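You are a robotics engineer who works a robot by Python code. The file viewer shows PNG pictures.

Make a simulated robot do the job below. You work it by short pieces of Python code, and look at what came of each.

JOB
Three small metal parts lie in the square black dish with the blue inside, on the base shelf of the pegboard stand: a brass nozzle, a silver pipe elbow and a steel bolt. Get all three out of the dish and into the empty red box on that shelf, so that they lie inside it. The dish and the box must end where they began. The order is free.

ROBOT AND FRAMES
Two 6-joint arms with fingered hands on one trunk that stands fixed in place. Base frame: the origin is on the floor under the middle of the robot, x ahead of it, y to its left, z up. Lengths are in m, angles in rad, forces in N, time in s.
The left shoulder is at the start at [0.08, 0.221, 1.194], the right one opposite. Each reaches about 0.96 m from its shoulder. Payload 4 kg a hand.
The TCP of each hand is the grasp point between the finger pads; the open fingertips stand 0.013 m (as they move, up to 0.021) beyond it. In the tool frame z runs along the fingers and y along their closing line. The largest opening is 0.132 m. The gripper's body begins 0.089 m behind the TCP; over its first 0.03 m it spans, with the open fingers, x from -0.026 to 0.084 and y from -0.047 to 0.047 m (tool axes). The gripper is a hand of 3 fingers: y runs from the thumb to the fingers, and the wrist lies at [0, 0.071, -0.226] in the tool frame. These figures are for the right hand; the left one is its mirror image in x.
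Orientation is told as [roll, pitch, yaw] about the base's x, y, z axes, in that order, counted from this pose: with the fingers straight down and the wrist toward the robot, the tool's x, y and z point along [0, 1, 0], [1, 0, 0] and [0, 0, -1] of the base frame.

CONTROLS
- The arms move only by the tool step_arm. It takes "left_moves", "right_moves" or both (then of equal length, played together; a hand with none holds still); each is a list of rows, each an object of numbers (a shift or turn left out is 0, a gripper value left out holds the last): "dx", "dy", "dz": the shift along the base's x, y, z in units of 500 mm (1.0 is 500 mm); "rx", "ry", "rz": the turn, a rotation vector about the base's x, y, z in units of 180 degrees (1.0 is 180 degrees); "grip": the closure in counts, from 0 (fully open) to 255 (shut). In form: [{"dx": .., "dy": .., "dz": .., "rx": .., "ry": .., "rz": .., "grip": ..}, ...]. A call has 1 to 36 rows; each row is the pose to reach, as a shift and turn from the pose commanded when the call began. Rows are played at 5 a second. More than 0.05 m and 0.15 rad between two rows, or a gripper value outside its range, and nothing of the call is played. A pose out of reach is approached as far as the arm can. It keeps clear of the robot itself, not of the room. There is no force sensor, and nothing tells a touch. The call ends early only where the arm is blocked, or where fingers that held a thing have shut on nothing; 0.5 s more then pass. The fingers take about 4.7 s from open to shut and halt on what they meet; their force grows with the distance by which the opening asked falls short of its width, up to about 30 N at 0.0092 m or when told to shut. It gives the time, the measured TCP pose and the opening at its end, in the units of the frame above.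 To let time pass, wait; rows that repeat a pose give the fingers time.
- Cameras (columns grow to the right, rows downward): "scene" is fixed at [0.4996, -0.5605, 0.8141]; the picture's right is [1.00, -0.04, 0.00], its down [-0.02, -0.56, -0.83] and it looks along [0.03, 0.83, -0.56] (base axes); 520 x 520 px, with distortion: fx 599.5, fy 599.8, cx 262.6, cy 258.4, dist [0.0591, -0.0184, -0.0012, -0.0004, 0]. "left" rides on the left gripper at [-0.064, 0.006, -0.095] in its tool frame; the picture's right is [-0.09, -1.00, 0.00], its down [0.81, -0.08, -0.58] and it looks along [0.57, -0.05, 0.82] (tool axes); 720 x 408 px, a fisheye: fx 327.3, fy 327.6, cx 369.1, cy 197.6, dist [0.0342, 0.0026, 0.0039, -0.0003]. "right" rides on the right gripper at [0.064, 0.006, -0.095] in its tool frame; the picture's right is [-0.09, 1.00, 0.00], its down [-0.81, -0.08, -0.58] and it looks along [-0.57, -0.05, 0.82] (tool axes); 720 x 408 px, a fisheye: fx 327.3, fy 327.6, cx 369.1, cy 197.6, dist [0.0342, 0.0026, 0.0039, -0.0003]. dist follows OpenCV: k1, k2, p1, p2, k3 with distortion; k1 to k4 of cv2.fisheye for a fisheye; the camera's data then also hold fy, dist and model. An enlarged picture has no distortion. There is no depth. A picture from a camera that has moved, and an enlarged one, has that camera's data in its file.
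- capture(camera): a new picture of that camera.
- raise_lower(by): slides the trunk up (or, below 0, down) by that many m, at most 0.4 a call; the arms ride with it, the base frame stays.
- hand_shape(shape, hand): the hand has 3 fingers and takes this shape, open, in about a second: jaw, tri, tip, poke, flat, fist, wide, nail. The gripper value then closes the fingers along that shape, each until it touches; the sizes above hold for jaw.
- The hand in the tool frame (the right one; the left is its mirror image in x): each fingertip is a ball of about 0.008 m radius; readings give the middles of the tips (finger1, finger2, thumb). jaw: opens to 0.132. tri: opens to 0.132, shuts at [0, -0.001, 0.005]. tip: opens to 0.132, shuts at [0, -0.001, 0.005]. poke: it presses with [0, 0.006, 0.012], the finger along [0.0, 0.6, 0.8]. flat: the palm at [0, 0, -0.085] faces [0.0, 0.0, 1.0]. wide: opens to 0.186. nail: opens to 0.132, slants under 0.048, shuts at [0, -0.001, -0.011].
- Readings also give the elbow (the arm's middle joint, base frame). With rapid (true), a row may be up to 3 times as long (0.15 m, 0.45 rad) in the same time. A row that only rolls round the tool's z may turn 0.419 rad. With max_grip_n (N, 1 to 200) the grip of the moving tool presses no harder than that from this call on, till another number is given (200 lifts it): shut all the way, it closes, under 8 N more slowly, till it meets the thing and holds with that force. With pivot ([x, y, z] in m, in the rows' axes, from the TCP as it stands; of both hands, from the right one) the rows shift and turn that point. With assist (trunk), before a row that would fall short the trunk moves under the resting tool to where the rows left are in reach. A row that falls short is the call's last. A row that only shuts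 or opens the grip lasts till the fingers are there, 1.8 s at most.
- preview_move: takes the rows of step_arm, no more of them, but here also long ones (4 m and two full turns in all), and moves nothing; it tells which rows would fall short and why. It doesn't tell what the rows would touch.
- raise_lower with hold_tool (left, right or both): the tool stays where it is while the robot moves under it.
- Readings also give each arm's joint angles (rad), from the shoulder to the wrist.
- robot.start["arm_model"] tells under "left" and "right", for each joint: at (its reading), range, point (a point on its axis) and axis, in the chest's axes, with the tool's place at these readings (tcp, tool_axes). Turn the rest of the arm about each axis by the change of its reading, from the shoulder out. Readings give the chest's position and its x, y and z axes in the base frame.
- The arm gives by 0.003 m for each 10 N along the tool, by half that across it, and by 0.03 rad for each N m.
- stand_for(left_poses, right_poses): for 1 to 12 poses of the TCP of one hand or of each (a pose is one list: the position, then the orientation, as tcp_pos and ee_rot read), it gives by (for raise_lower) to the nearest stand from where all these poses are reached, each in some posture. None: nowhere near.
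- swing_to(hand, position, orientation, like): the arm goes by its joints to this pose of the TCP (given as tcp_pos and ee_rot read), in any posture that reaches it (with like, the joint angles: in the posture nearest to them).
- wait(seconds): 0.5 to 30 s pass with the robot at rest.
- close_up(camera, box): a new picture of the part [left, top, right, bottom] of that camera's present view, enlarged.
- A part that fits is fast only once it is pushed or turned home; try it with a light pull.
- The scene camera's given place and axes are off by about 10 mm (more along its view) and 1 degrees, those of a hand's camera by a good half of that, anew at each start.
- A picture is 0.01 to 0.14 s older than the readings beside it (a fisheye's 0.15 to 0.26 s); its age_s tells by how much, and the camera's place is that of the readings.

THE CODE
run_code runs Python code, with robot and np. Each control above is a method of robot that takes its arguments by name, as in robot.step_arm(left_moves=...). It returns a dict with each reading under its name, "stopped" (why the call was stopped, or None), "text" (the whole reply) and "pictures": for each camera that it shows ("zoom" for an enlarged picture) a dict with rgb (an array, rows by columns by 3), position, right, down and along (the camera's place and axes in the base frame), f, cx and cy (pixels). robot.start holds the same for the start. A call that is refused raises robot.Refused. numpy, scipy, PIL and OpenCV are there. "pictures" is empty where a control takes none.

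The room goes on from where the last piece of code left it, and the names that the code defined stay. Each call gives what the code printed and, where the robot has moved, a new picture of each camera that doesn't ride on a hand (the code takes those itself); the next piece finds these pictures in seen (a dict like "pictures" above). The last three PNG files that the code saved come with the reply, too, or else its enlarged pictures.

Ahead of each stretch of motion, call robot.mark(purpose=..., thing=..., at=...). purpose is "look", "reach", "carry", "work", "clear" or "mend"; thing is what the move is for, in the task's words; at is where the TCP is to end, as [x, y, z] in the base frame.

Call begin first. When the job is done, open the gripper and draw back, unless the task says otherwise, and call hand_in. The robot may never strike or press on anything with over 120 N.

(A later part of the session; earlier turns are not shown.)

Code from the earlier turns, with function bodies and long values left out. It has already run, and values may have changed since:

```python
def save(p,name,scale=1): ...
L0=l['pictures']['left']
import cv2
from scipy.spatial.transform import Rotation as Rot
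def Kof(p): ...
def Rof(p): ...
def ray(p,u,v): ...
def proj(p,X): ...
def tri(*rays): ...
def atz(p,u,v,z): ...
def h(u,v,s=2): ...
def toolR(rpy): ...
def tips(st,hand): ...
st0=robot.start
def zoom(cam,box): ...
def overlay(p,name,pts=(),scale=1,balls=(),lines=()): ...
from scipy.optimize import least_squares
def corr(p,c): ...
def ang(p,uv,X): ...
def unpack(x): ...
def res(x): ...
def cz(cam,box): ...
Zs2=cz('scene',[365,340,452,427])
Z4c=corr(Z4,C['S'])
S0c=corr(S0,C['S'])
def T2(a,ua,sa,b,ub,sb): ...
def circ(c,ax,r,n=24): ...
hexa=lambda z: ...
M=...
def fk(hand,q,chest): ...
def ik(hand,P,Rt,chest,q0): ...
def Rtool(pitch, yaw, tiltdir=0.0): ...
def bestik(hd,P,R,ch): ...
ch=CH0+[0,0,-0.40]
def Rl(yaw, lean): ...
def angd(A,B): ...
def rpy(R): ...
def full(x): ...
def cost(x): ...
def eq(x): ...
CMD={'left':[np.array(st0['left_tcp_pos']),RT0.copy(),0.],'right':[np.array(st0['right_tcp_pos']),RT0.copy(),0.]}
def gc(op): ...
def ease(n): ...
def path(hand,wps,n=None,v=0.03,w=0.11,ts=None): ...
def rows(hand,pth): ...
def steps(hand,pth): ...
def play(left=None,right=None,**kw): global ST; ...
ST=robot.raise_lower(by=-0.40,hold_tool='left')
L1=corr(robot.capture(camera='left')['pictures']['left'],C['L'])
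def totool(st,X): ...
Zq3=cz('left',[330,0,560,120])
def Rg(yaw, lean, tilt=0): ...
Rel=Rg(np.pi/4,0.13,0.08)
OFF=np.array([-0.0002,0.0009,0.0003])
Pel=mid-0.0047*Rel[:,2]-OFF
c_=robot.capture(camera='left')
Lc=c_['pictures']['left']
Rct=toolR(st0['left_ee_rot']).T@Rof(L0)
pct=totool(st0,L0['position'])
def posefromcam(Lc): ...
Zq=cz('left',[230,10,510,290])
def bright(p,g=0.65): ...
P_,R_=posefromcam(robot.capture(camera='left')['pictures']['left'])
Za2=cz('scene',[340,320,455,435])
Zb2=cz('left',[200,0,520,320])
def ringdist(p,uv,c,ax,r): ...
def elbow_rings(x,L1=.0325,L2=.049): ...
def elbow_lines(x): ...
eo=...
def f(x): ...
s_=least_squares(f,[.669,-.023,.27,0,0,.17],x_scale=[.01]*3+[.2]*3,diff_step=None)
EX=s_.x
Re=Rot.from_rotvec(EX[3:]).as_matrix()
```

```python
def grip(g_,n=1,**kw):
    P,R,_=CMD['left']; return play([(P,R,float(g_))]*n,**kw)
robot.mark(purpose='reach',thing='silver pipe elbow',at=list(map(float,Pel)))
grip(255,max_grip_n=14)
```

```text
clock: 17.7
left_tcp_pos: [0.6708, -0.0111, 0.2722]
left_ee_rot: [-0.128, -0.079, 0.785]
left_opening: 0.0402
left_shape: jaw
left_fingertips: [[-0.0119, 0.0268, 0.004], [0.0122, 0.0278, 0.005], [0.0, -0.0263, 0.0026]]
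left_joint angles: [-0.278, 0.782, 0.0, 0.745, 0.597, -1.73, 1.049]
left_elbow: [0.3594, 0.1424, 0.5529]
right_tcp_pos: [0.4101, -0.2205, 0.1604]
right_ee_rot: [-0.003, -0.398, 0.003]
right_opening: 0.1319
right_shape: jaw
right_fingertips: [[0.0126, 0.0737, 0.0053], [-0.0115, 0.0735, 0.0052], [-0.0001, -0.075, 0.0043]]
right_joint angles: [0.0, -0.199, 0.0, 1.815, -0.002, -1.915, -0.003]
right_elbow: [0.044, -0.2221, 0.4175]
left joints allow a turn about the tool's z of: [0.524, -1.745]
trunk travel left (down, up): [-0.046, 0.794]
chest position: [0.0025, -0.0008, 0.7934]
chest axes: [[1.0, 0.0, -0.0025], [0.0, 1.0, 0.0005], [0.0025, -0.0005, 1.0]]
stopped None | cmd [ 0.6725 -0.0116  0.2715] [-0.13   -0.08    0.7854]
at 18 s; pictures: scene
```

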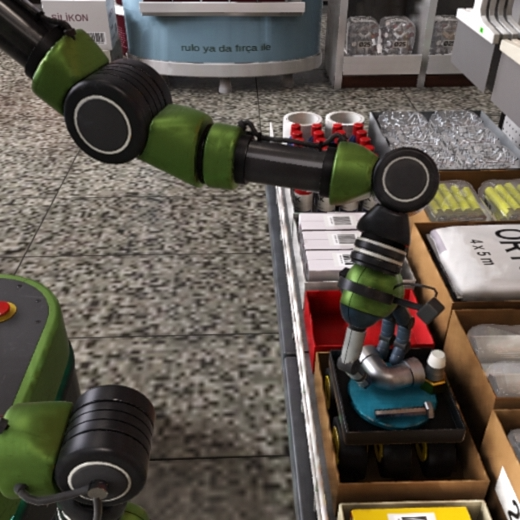

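```python
def look2(extra=(),w=60,hb=(200,0,520,320)):
    global ZS,ZH,P_,R_
    P_,R_=posefromcam(robot.capture(camera='left')['pictures']['left']); print('pose now',P_,rpy(R_))
    u=proj(S0c,P_); u=np.clip(u,w,520-w)
    ZS=cz('scene',[u[0]-w,u[1]-w,u[0]+w,u[1]+w]); overlay(bright(ZS),'a.png',lines=list(extra),scale=2)
    ZH=cz('left',hb); overlay(bright(ZH),'b.png',lines=list(extra),scale=1.5)
look2(elbow_lines(EX))
```

```text
pose now [ 0.673  -0.0108  0.272 ] [-0.1298 -0.0803  0.7846]
at 18 s; pictures: a.png, b.png
```

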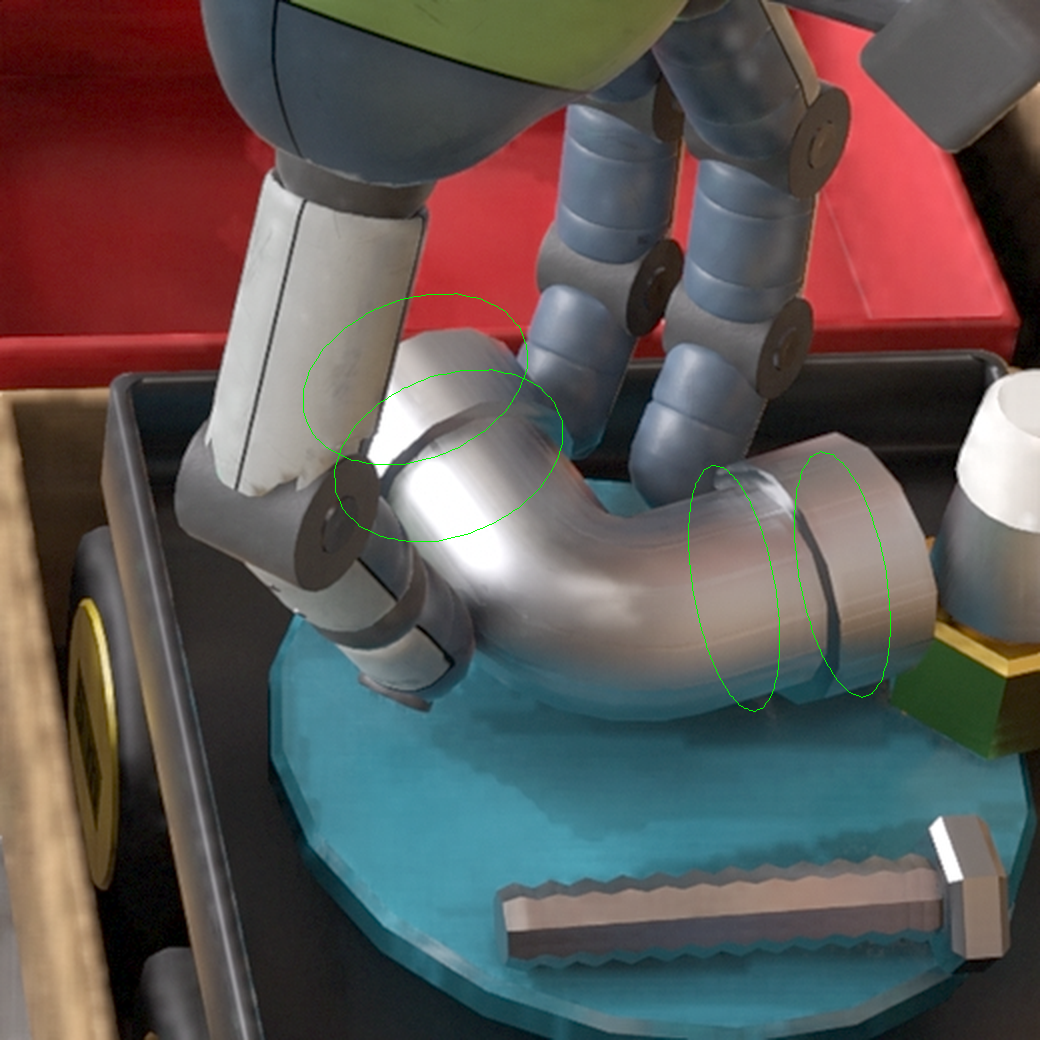

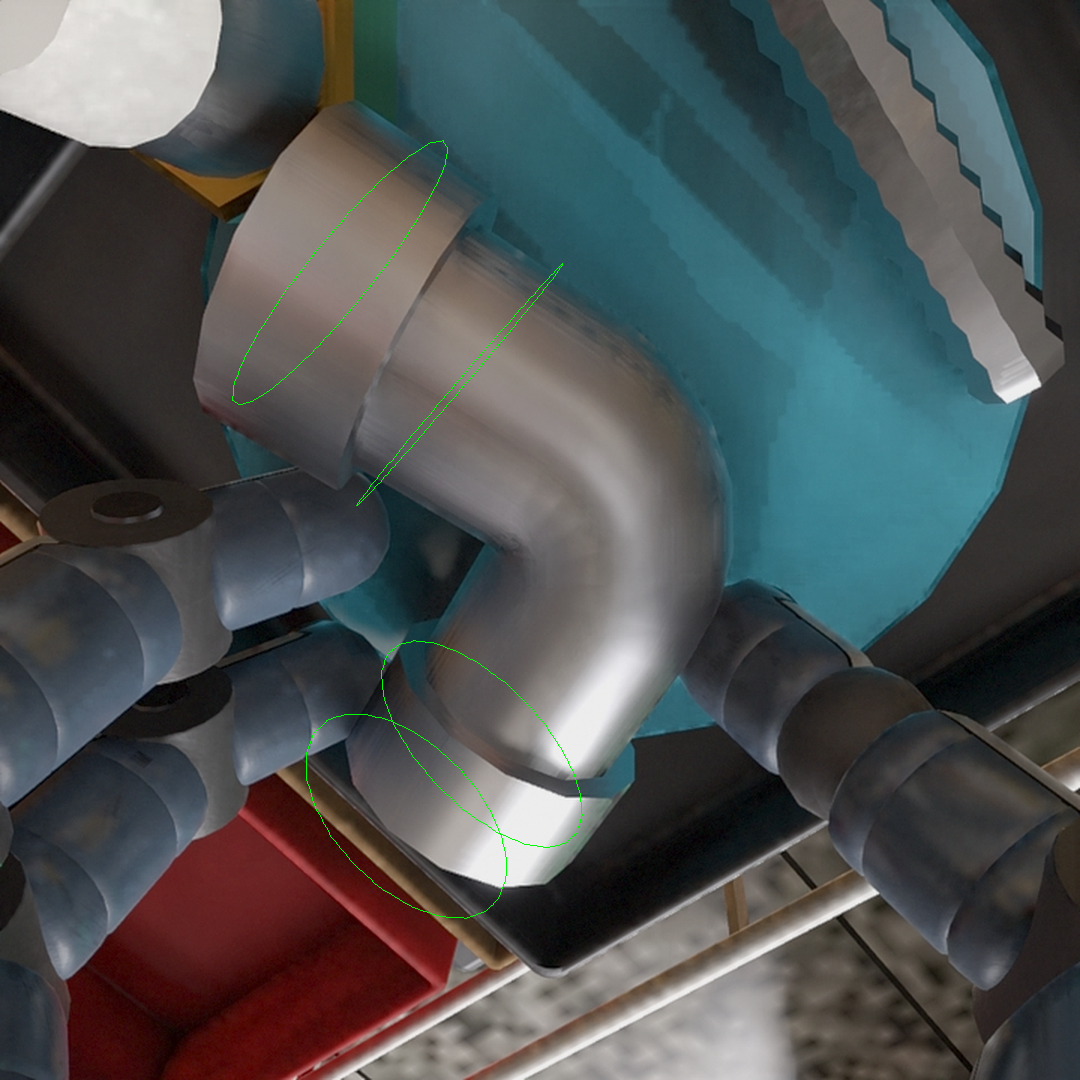

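```python
eo=[(ZH,1.5,{'Ao':[(195,385),(205,315),(240,225),(290,145),(335,102)],'Ai':[(335,485),(358,420),(385,358),(425,285),(460,230),(493,200)],'Bi':[(385,668),(402,705),(470,760),(585,798),(632,778),(633,745)],'Bo':[(348,742),(360,785),(420,845),(500,886),(550,882)]}),
(ZS,2,{'Ao':[(836,433),(875,455),(915,515),(935,595),(930,655)],'Ai':[(745,463),(790,505),(825,560),(840,630),(830,690)],'Bi':[(390,470),(440,425),(500,402),(550,418)],'Bo':[(420,337),(470,328),(510,348)]})]
def f(x):
    rg=elbow_rings(x); return [ringdist(p,h(*uv,s),*rg[k],.0177) for p,s,o in eo for k in o for uv in o[k]]
s_=least_squares(f,[.676,-.033,.27,0,0,.35],x_scale=[.01]*3+[.2]*3); EX=s_.x; print(EX,np.abs(s_.fun).max())
Re=Rot.from_rotvec(EX[3:]).as_matrix()
for t in ST['left_fingertips']: print('tip in elbow frame',Re.T@(P_+R_@t-EX[:3]))
Eh=(R_.T@(EX[:3]-P_),R_.T@Re)
old=ZH['rgb'].astype(float)
look2(elbow_lines(EX),w=75); print(np.abs(cv2.GaussianBlur(ZH['rgb'].astype(float)-old,(0,0),2)).max())
```

```text
[ 0.6772 -0.0311  0.2672  0.0324 -0.0221  0.3365] 0.002010815288587404
tip in elbow frame [0.0324 0.0212 0.0031]
tip in elbow frame [ 0.0232  0.0431 -0.0013]
tip in elbow frame [-0.0206  0.009   0.0005]
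pose now [ 0.673  -0.0108  0.272 ] [-0.1298 -0.0803  0.7846]
4.187239294937629
at 18 s; pictures: a.png, b.png
```

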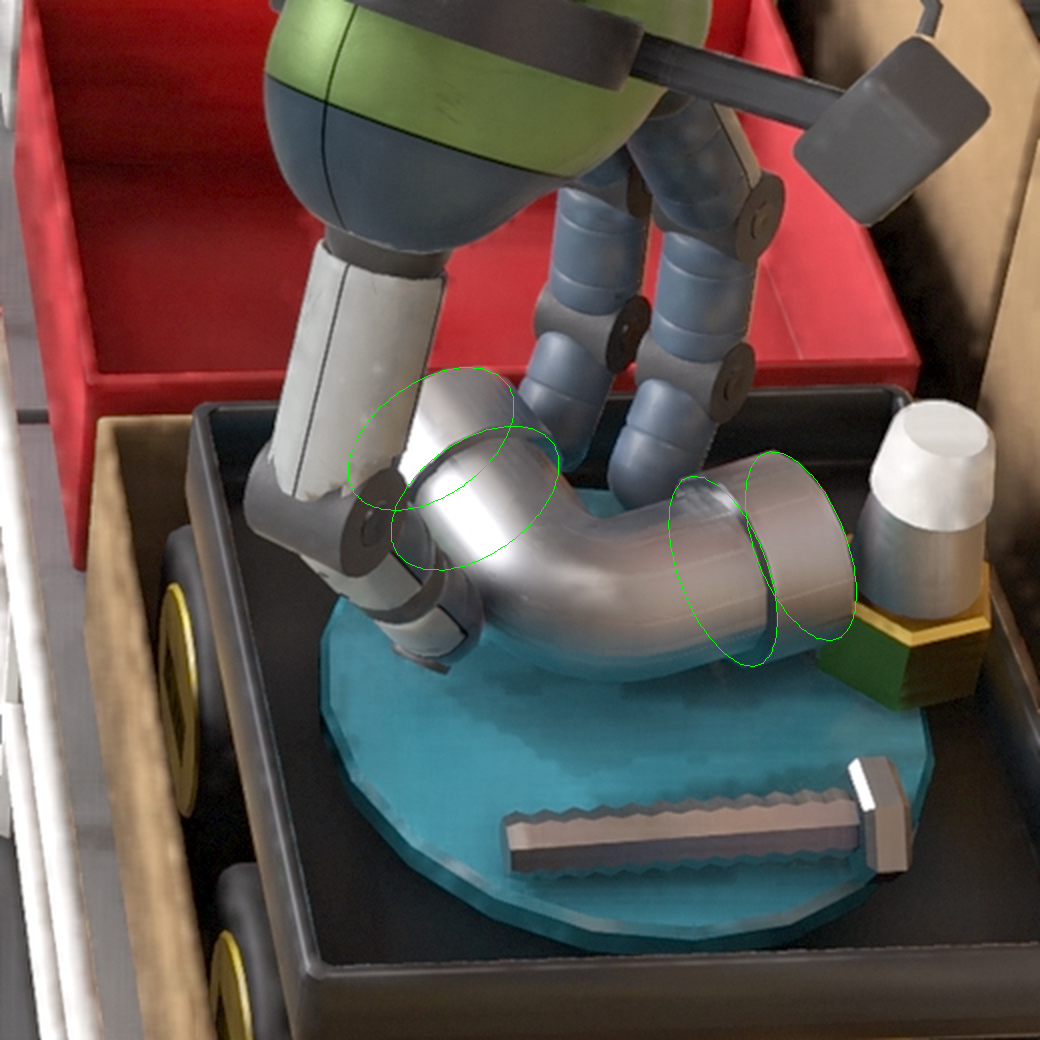

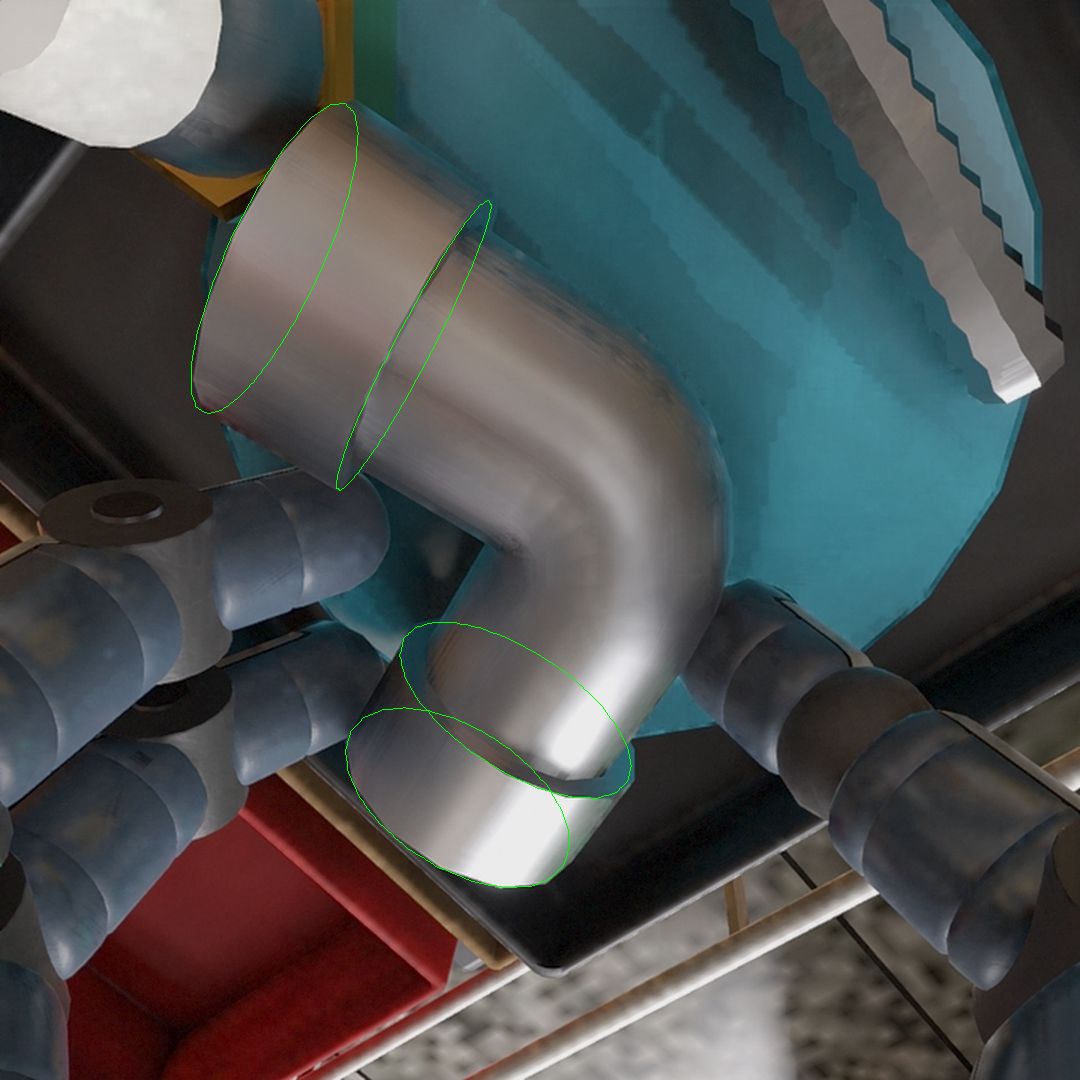

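```python
def hand_spheres(op):
    t=op/2+0.008; S=[]
    for x,sg,r in((-.012,1,.0085),(.012,1,.0085),(0,-1,.0105)):
        J=[np.array([x,sg*.024,-.09]),np.array([x,sg*(.058-(.041-t)*0.5),-.047]),np.array([x,sg*(t+.0145),-.0127]),np.array([x,sg*t,.005])]
        for A,B in zip(J[:-1],J[1:]): S+=[(A+(B-A)*k,r) for k in np.linspace(0,1,6)]
    S+=[(np.array([-.068,.006,-.105]),.02),(np.array([0,0,-.115]),.04)]
    return S
def boxd(p,lo,hi):
    d=np.maximum(np.array(lo)-p,p-np.array(hi)); return np.linalg.norm(np.maximum(d,0))+min(d.max(),0)
OBS={'red-x':([.6045,.081,.17],[.6085,.215,.225]),'red+x':([.7755,.081,.17],[.779,.215,.225]),'red-y':([.6045,.081,.17],[.779,.085,.225]),'red+y':([.6045,.211,.17],[.779,.215,.225]),
'rear':([.798,-.4,.17],[1.1,.6,.287]),'white':([.6,.231,.17],[.79,.45,.255]),'cart':([.605,-.148,.17],[.775,.065,.2305]),
'dish+y':([.617,.031,.24],[.755,.035,.2615]),'dish-y':([.617,-.104,.24],[.755,-.100,.2615]),'dish-x':([.617,-.104,.24],[.621,.035,.2615]),'dish+x':([.752,-.104,.24],[.756,.035,.2615])}
def clear(P,R,S,obs=None):
    return {k:round(min(boxd(P+R@c,*b)-r for c,r in S),4) for k,b in (obs or OBS).items()}
def pathclear(pth,S,obs=None):
    cs=[clear(P,R,S,obs) for P,R,_ in pth]; return {k:float(min(c[k] for c in cs)) for k in cs[0]}
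def chk(pth):
    q=np.array(ST['left_joint angles']);Q=[q];E=[]
    for P,R,_ in pth: q,e=ik('left',P,R,ch,q);Q.append(q);E.append(e)
    Q=np.array(Q); print('steps',steps('left',pth),'ikerr %.4f'%max(E),'min',Q.min(0),'max',Q.max(0),'dq',np.abs(np.diff(Q,axis=0)).max(0))
    t=robot.preview_move(left_moves=rows('left',pth))['text']; print(t); return t.startswith('every row')
ES=[(Eh[0]+Eh[1]@np.array(c),r) for c,r in [([0,0,0],.021),([.02,0,0],.018),([.04,0,0],.02),([0,.02,0],.018),([0,.04,0],.02)]]
Rp=Rg(np.radians(135),0.13,0.08); Pp=np.array([.719,.1435,.1765+(.2715-.252)])
print(clear(Pp+OFF,Rp,hand_spheres(.054)),clear(Pp+OFF,Rp,ES))
pl=path('left',[(Pel+[-.004,.003,.03],Rel,None),([.69,.065,.315],Rg(np.radians(88),.13,.08),None),(Pp+[0,0,.065],Rp,None)],ts=[3,0,0])
print(pathclear(pl[3:],hand_spheres(.04)+ES))
if chk(pl):
    robot.mark(purpose='carry',thing='silver pipe elbow',at=list(map(float,Pp)))
    play(pl)
    P_,R_=posefromcam(robot.capture(camera='left')['pictures']['left'])
    look2(elbow_lines(np.r_[P_+R_@Eh[0],Rot.from_matrix(R_@Eh[1]).as_rotvec()]),w=90)
```

```text
{'red-x': np.float64(0.0553), 'red+x': np.float64(0.0102), 'red-y': np.float64(0.0064), 'red+y': np.float64(0.0168), 'rear': np.float64(0.0249), 'white': np.float64(0.0368), 'cart': np.float64(0.0241), 'dish+y': np.float64(0.0532), 'dish-y': np.float64(0.1882), 'dish-x': np.float64(0.1002), 'dish+x': np.float64(0.0532)} {'red-x': np.float64(0.0729), 'red+x': np.float64(0.0154), 'red-y': np.float64(0.0304), 'red+y': np.float64(0.0046), 'rear': np.float64(0.0379), 'white': np.float64(0.0246), 'cart': np.float64(0.0504), 'dish+y': np.float64(0.091), 'dish-y': np.float64(0.2201), 'dish-x': np.float64(0.117), 'dish+x': np.float64(0.102)}
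{'red-x': 0.0782, 'red+x': 0.0268, 'red-y': 0.0376, 'red+y': 0.0211, 'rear': 0.0359, 'white': 0.0256, 'cart': 0.026, 'dish+y': 0.0102, 'dish-y': 0.0492, 'dish-x': 0.0219, 'dish+x': 0.023}
steps (28, np.float64(0.013785816442656676), np.float64(0.13881225181960058)) ikerr 0.0000 min [-0.2798  0.5767  0.      0.7299  0.3298 -1.8221  1.0437] max [-0.1041  0.7865  0.      1.1831  0.6378 -1.0993  2.3399] dq [0.0181 0.0244 0.     0.0492 0.0285 0.0556 0.1102]
every row is in reach
left fingertips at the last pose, as now bent (base frame): [[0.708, 0.173, 0.261], [0.69, 0.157, 0.257], [0.737, 0.127, 0.256]]
clock: 23.7
left_tcp_pos: [0.7187, 0.1448, 0.2613]
left_ee_rot: [-0.129, -0.079, 2.356]
left_opening: 0.0391
left_shape: jaw
left_fingertips: [[-0.0121, 0.0257, 0.0055], [0.0122, 0.0278, 0.005], [0.0, -0.0263, 0.0026]]
left_joint angles: [-0.101, 0.581, 0.0, 1.068, 0.332, -1.105, 2.34]
left_elbow: [0.317, 0.1979, 0.501]
right_tcp_pos: [0.4101, -0.2204, 0.1603]
right_ee_rot: [-0.003, -0.398, 0.005]
right_opening: 0.1319
right_shape: jaw
right_fingertips: [[0.0126, 0.0737, 0.0053], [-0.0115, 0.0735, 0.0052], [-0.0001, -0.075, 0.0043]]
right_joint angles: [-0.002, -0.199, 0.0, 1.815, -0.002, -1.913, -0.003]
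right_elbow: [0.044, -0.2221, 0.4175]
left joints allow a turn about the tool's z of: [1.047, -0.524]
trunk travel left (down, up): [-0.046, 0.794]
chest position: [0.0025, -0.0005, 0.7934]
chest axes: [[1.0, 0.0, -0.0024], [0.0, 1.0, 0.0001], [0.0024, -0.0001, 1.0]]
stopped None | cmd [0.719  0.1435 0.261 ] [-0.13   -0.08    2.3562]
pose now [0.7184 0.1459 0.2606] [-0.1297 -0.0812  2.3546]
at 24 s; pictures: scene, a.png, b.png
```

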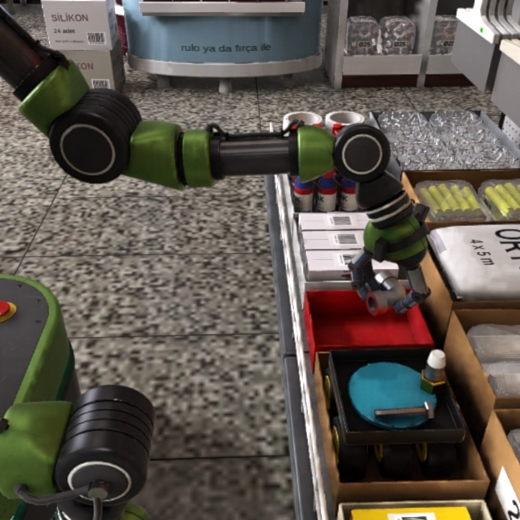

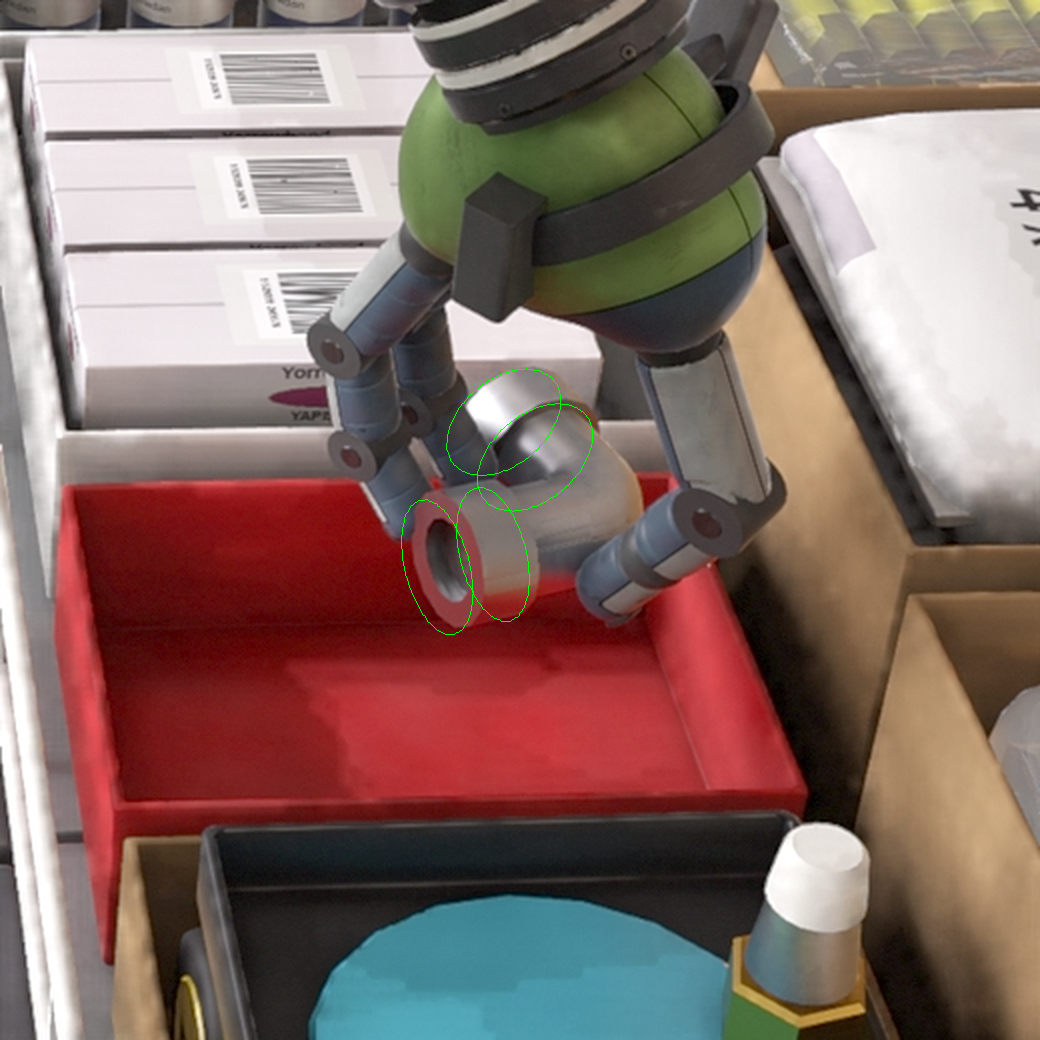

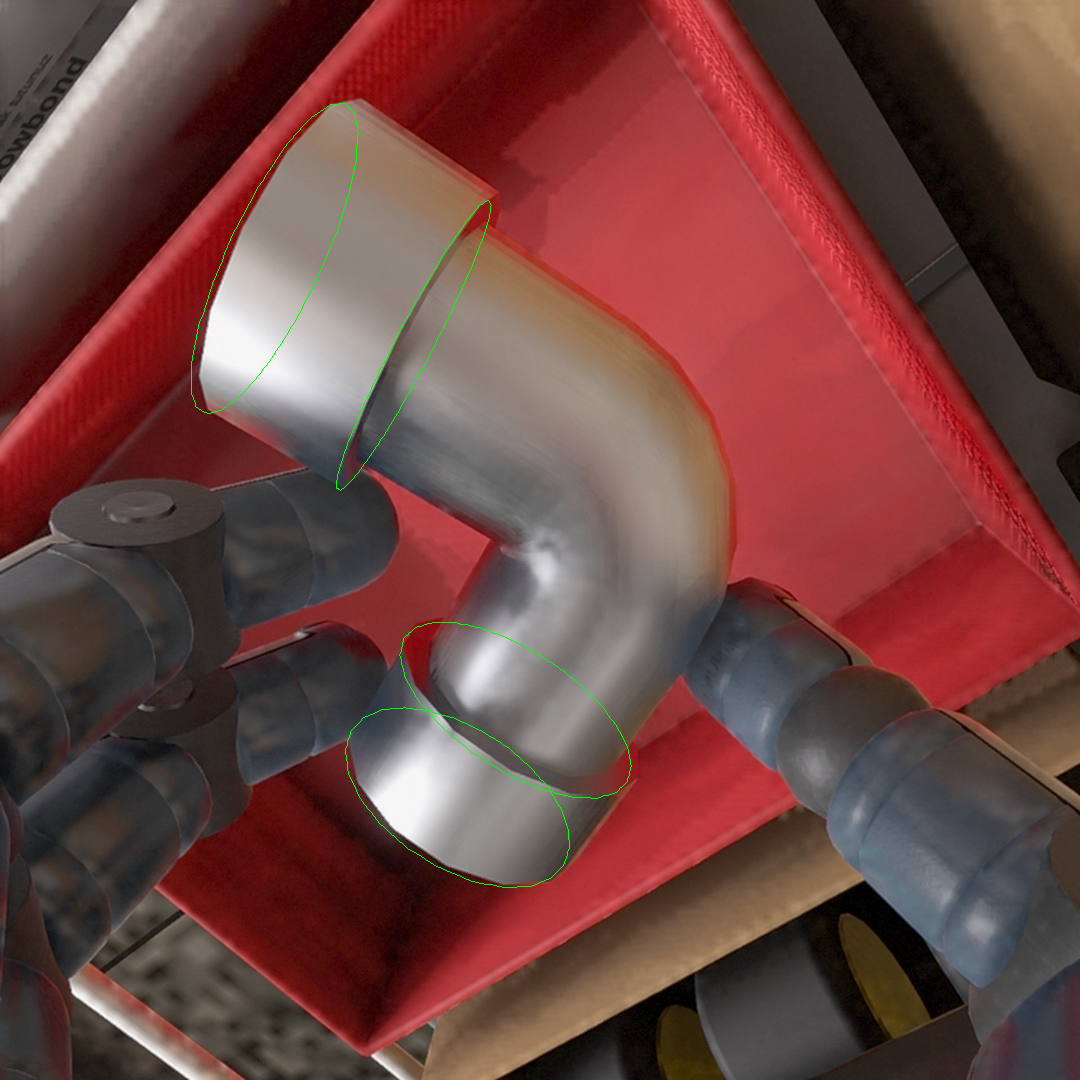

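```python
for q_ in [(1075,602),(368,1048),(690,0),(725,0),(380,0),(0,440),(0,465),(700,850),(160,885)]: print('rim',q_,atz(ZH,*h(*q_,1.5),0.225))
for z in(0.172,0.176,0.18):
    print(z,[atz(ZH,*h(*q_,1.5),z) for q_ in [(982,524),(640,5),(820,615)]],[atz(ZS,*h(*q_),z) for q_ in [(708,790),(300,626)]])
print(T2(Z4c,(553,146),2,L1,(366,140),2))
```

```text
rim (1075, 602) [0.7759 0.0892 0.225 ]
rim (368, 1048) [0.6091 0.0839 0.225 ]
rim (690, 0) [0.7751 0.1904 0.225 ]
rim (725, 0) [0.7783 0.1876 0.225 ]
rim (380, 0) [0.7455 0.2153 0.225 ]
rim (0, 440) [0.6589 0.2149 0.225 ]
rim (0, 465) [0.6554 0.2126 0.225 ]
rim (700, 850) [0.7001 0.0847 0.225 ]
rim (160, 885) [0.6075 0.142  0.225 ]
0.172 [array([0.7763, 0.0842, 0.172 ]), array([0.7754, 0.2014, 0.172 ]), array([0.7384, 0.0872, 0.172 ])] [array([0.7775, 0.1411, 0.172 ]), array([0.6766, 0.2148, 0.172 ])]
0.176 [array([0.7758, 0.0861, 0.176 ]), array([0.775 , 0.2008, 0.176 ]), array([0.7388, 0.0891, 0.176 ])] [array([0.7758, 0.1367, 0.176 ]), array([0.6756, 0.2099, 0.176 ])]
0.18 [array([0.7754, 0.088 , 0.18  ]), array([0.7746, 0.2003, 0.18  ]), array([0.7391, 0.0909, 0.18  ])] [array([0.7741, 0.1323, 0.18  ]), array([0.6745, 0.2051, 0.18  ])]
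(array([0.778 , 0.2141, 0.1745]), np.float64(0.0004))
at 24 s; pictures: none, as the robot has not moved
```

```python
Pp=np.array([.719,.1425,.1965])
pl=path('left',[(Pp,Rp,None)],n=8)
if chk(pl):
    robot.mark(purpose='carry',thing='silver pipe elbow',at=list(map(float,Pp)))
    play(pl)
    P_,R_=posefromcam(robot.capture(camera='left')['pictures']['left'])
    look2(elbow_lines(np.r_[P_+R_@Eh[0],Rot.from_matrix(R_@Eh[1]).as_rotvec()]),w=90)
```

```text
steps (8, np.float64(0.012343023873769126), np.float64(1.4304896245381995e-17)) ikerr 0.0000 min [-0.1058  0.581   0.      0.7987  0.331  -1.105   2.2521] max [-0.101   0.6239  0.      1.068   0.3778 -0.8941  2.34  ] dq [0.0032 0.0092 0.     0.0505 0.0096 0.0397 0.0172]
every row is in reach
left fingertips at the last pose, as now bent (base frame): [[0.709, 0.171, 0.196], [0.69, 0.156, 0.193], [0.737, 0.126, 0.192]]
clock: 25.7
left_tcp_pos: [0.7184, 0.1437, 0.1973]
left_ee_rot: [-0.129, -0.079, 2.358]
left_opening: 0.0391
left_shape: jaw
left_fingertips: [[-0.0121, 0.0257, 0.0055], [0.0122, 0.0278, 0.005], [0.0, -0.0263, 0.0026]]
left_joint angles: [-0.103, 0.618, 0.0, 0.817, 0.377, -0.904, 2.253]
left_elbow: [0.3287, 0.1944, 0.5109]
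right_tcp_pos: [0.4092, -0.2202, 0.1604]
right_ee_rot: [-0.003, -0.398, 0.005]
right_opening: 0.1319
right_shape: jaw
right_fingertips: [[0.0126, 0.0737, 0.0053], [-0.0115, 0.0735, 0.0052], [-0.0001, -0.075, 0.0043]]
right_joint angles: [-0.002, -0.199, 0.0, 1.815, -0.002, -1.913, -0.003]
right_elbow: [0.044, -0.2221, 0.4175]
left joints allow a turn about the tool's z of: [0.524, -0.524]
trunk travel left (down, up): [-0.046, 0.794]
chest position: [0.0026, -0.0005, 0.7934]
chest axes: [[1.0, 0.0, -0.0025], [0.0, 1.0, 0.0002], [0.0025, -0.0002, 1.0]]
stopped None | cmd [0.719  0.1425 0.1965] [-0.13   -0.08    2.3562]
pose now [0.7197 0.1461 0.1959] [-0.1296 -0.0792  2.3536]
at 26 s; pictures: scene, a.png, b.png
```

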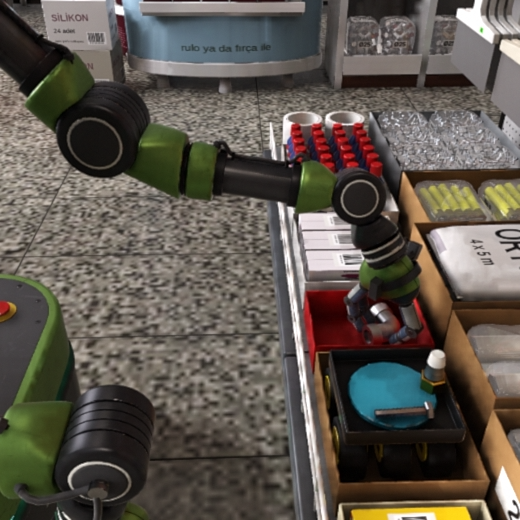

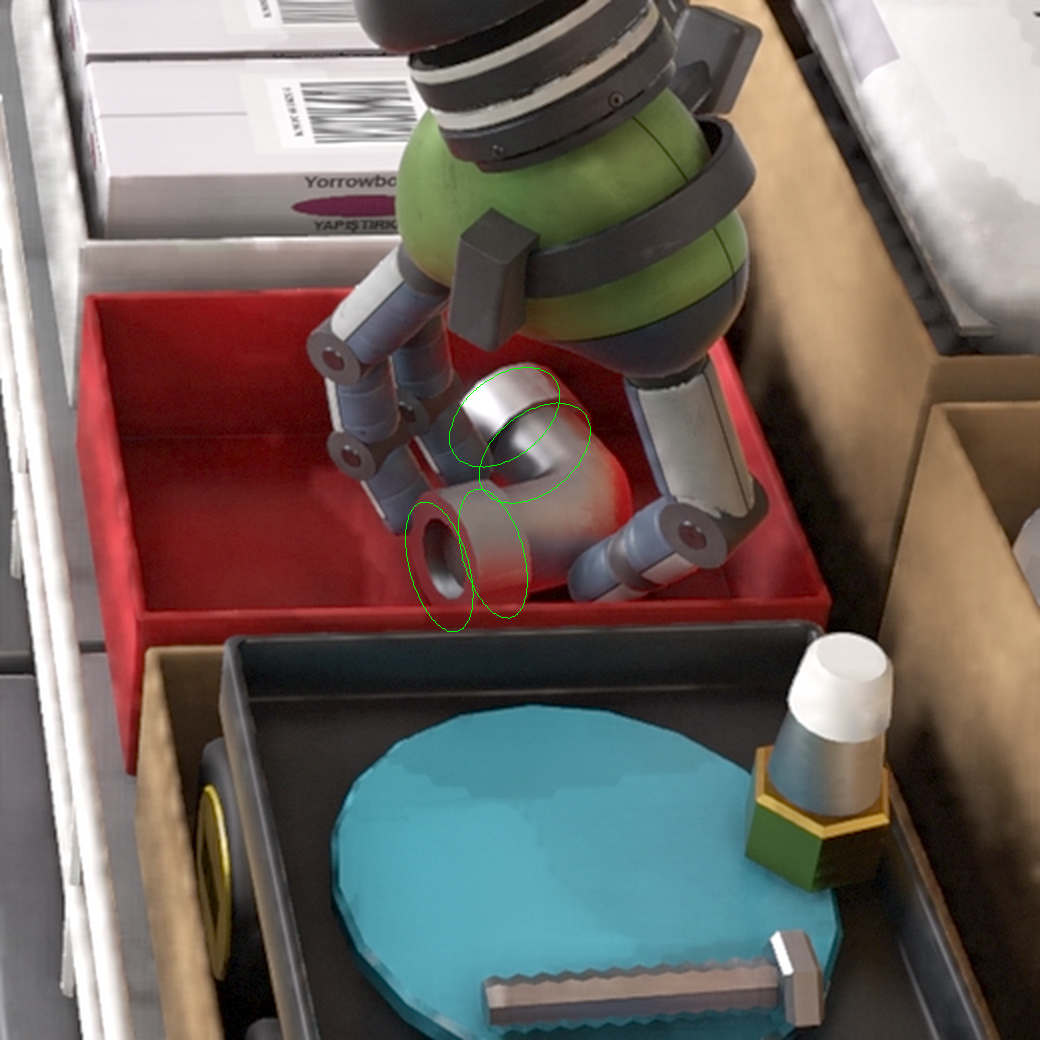

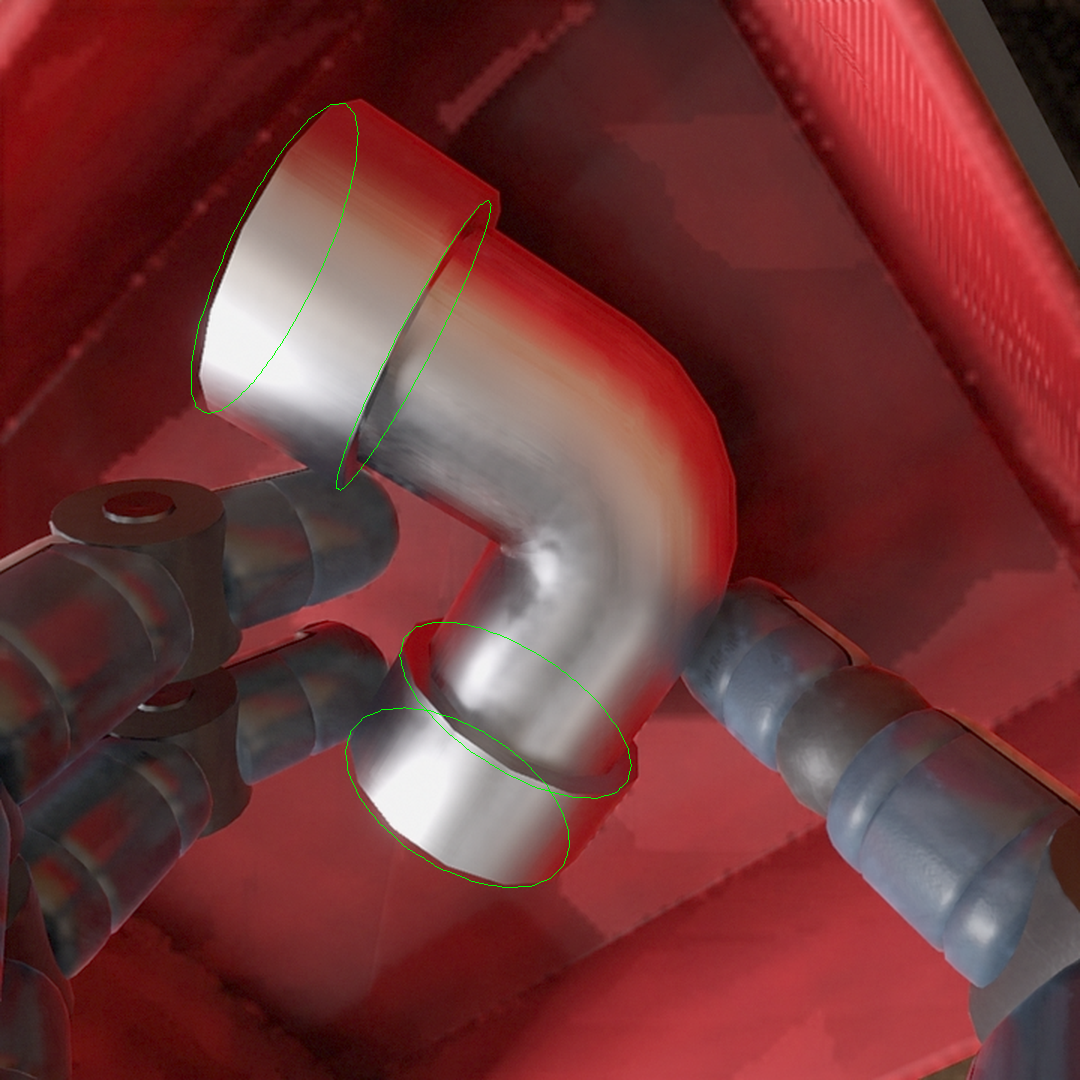

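```python
Zs5=cz('scene',[368,345,455,432]); overlay(bright(Zs5,0.8),'a.png',scale=2)
print('head verts',T2(Zs2,(738,738),2,Zq3,(299,148),1.5),T2(Zs2,(692,739),2,Zq3,(326,194),1.5),T2(Zs2,(768,823),2,Zq3,(384,61),1.5),T2(Zs2,(720,825),2,Zq3,(412,108),1.5))
print('tip top',T2(Zs2,(95,893),2,Zq3,(646,648),1.5),T2(Zs2,(92,852),2,Zq3,(614,667),1.5))
print('rim in',atz(Zq3,*h(760,340,1.5),.261),atz(Zq3,*h(780,330,1.5),.261))
```

```text
head verts (array([ 0.7208, -0.0689,  0.2706]), np.float64(0.0)) (array([ 0.7161, -0.0688,  0.2705]), np.float64(0.0001)) (array([ 0.721 , -0.0796,  0.2702]), np.float64(0.0)) (array([ 0.7162, -0.0796,  0.2701]), np.float64(0.0))
tip top (array([ 0.6556, -0.0754,  0.2583]), np.float64(0.0008)) (array([ 0.6563, -0.0709,  0.259 ]), np.float64(0.0006))
rim in [ 0.6752 -0.101   0.261 ] [ 0.6746 -0.1032  0.261 ]
at 26 s; pictures: a.png
```

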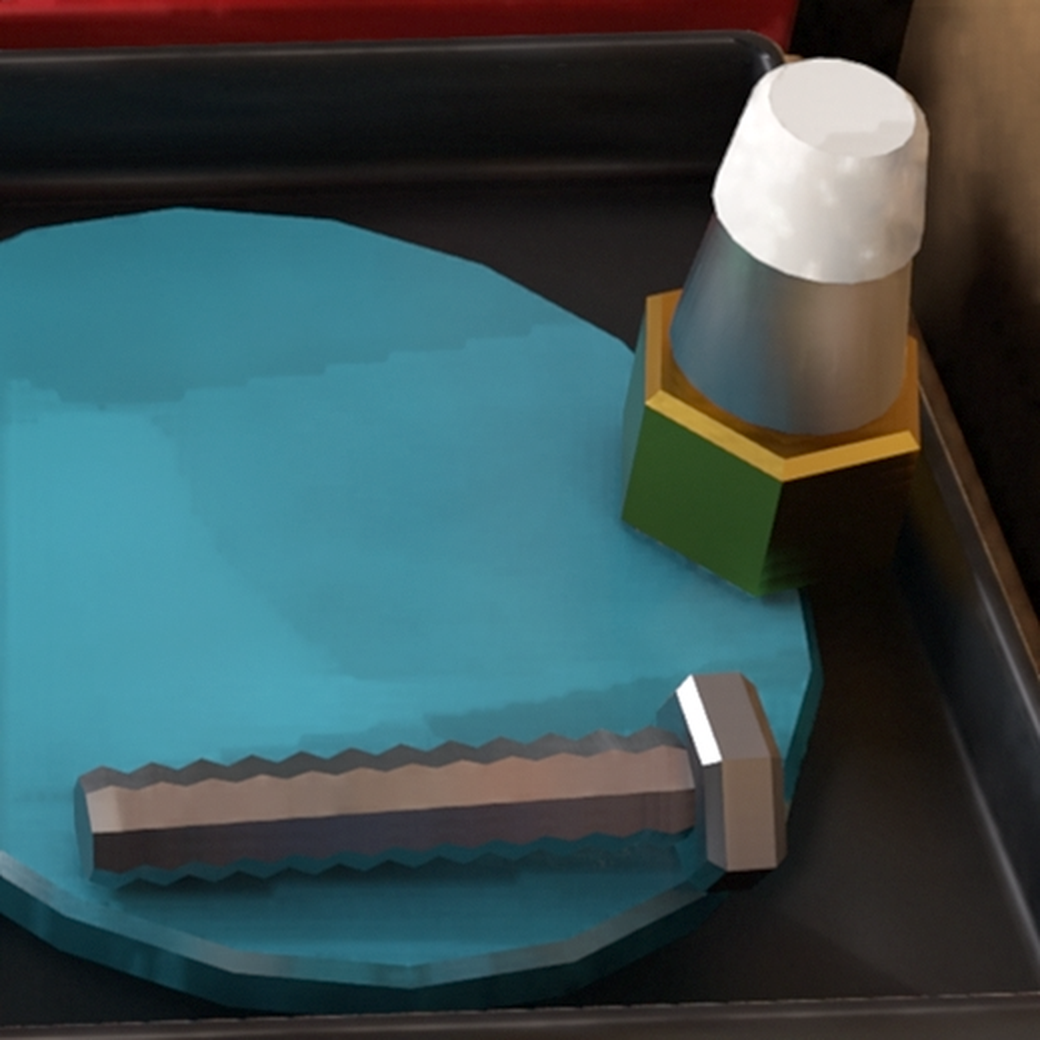

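```python
hx=np.array([atz(Zs5,*h(*q_),0.2692) for q_ in [(781,482),(645,403),(920,450),(647,297)]]); print(hx,atz(Zs5,*h(842,107),0.3067))
NZ=((hx[2]+hx[3])/2)[:2]; print(NZ)
OB2=dict(OBS); OB2['noz']=([NZ[0]-.017,NZ[1]-.017,.25],[NZ[0]+.017,NZ[1]+.017,.308])
Rb=Rg(np.pi/2,0.05,-0.05); Pb=np.array([.692,-.0715,.2665])
robot.mark(purpose='clear',thing='silver pipe elbow',at=list(map(float,Pp+[0,0,.07])))
grip(gc(0.054))
pl=path('left',[(Pp+[-.002,0,.06],Rp,None),([.697,.06,.31],Rg(np.radians(105),.08,0),gc(0.04)),(Pb+[0,0,.03],Rb,gc(0.025))],ts=[3,0,0])
print(pathclear(pl,hand_spheres(.054),OB2))
if chk(pl):
    robot.mark(purpose='reach',thing='steel bolt',at=list(map(float,Pb)))
    play(pl); look2(w=65,hb=(240,20,500,280))
```

```text
[[ 0.7365 -0.0412  0.2692]
 [ 0.7253 -0.0296  0.2692]
 [ 0.7521 -0.0371  0.2692]
 [ 0.7295 -0.0141  0.2692]] [ 0.7409 -0.0256  0.3067]
[ 0.7408 -0.0256]
clock: 27.0
left_tcp_pos: [0.7183, 0.1436, 0.1975]
left_ee_rot: [-0.129, -0.079, 2.358]
left_opening: 0.0532
left_shape: jaw
left_fingertips: [[-0.0126, 0.0341, 0.0052], [0.0122, 0.0337, 0.0042], [-0.0003, -0.0347, 0.0039]]
left_joint angles: [-0.103, 0.618, 0.0, 0.819, 0.377, -0.904, 2.253]
left_elbow: [0.3287, 0.1944, 0.5109]
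right_tcp_pos: [0.4092, -0.2202, 0.1604]
right_ee_rot: [-0.003, -0.398, 0.005]
right_opening: 0.1319
right_shape: jaw
right_fingertips: [[0.0126, 0.0737, 0.0053], [-0.0115, 0.0735, 0.0052], [-0.0001, -0.075, 0.0043]]
right_joint angles: [-0.002, -0.199, 0.0, 1.813, -0.002, -1.913, -0.003]
right_elbow: [0.044, -0.2221, 0.4175]
left joints allow a turn about the tool's z of: [0.524, -0.524]
trunk travel left (down, up): [-0.046, 0.794]
chest position: [0.0025, -0.0005, 0.7934]
chest axes: [[1.0, 0.0, -0.0024], [0.0, 1.0, 0.0002], [0.0024, -0.0002, 1.0]]
stopped None | cmd [0.719  0.1425 0.1965] [-0.13   -0.08    2.3562]
{'red-x': 0.0557, 'red+x': 0.0101, 'red-y': 0.005, 'red+y': 0.0187, 'rear': 0.0258, 'white': 0.0387, 'cart': 0.0228, 'dish+y': 0.0311, 'dish-y': 0.0214, 'dish-x': 0.0569, 'dish+x': 0.0462, 'noz': 0.0111}
steps (20, np.float64(0.023899283737574193), np.float64(0.14043073424298236)) ikerr 0.0000 min [-0.3374  0.5696  0.      0.7738  0.3314 -1.4045  1.7888] max [-0.103   0.79    0.      1.1796  0.7118 -0.9005  2.3391] dq [0.0295 0.0296 0.     0.0616 0.0751 0.0755 0.0998]
every row is in reach
left fingertips at the last pose, as now bent (base frame): [[0.703, -0.036, 0.291], [0.679, -0.037, 0.29], [0.691, -0.105, 0.295]]
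clock: 31.4
left_tcp_pos: [0.6915, -0.0699, 0.2973]
left_ee_rot: [-0.051, 0.051, 1.572]
left_opening: 0.0258
left_shape: jaw
left_fingertips: [[-0.0116, 0.02, 0.0047], [0.0122, 0.0216, 0.0064], [0.0007, -0.0221, 0.0045]]
left_joint angles: [-0.335, 0.782, 0.0, 0.798, 0.709, -1.309, 1.796]
left_elbow: [0.356, 0.1227, 0.5559]
right_tcp_pos: [0.4092, -0.2203, 0.1603]
right_ee_rot: [-0.003, -0.398, 0.003]
right_opening: 0.1319
right_shape: jaw
right_fingertips: [[0.0126, 0.0737, 0.0053], [-0.0115, 0.0735, 0.0052], [-0.0001, -0.075, 0.0043]]
right_joint angles: [-0.002, -0.199, 0.0, 1.815, -0.002, -1.913, -0.003]
right_elbow: [0.044, -0.2221, 0.4175]
left joints allow a turn about the tool's z of: [0.349, -1.047]
trunk travel left (down, up): [-0.046, 0.794]
chest position: [0.0025, -0.0009, 0.7934]
chest axes: [[1.0, 0.0, -0.0025], [0.0, 1.0, 0.0007], [0.0025, -0.0007, 1.0]]
stopped None | cmd [ 0.692  -0.0715  0.2965] [-0.05    0.05    1.5708]
pose now [ 0.6927 -0.0699  0.296 ] [-0.0552  0.0474  1.5722]
at 31 s; pictures: scene, a.png, b.png
```

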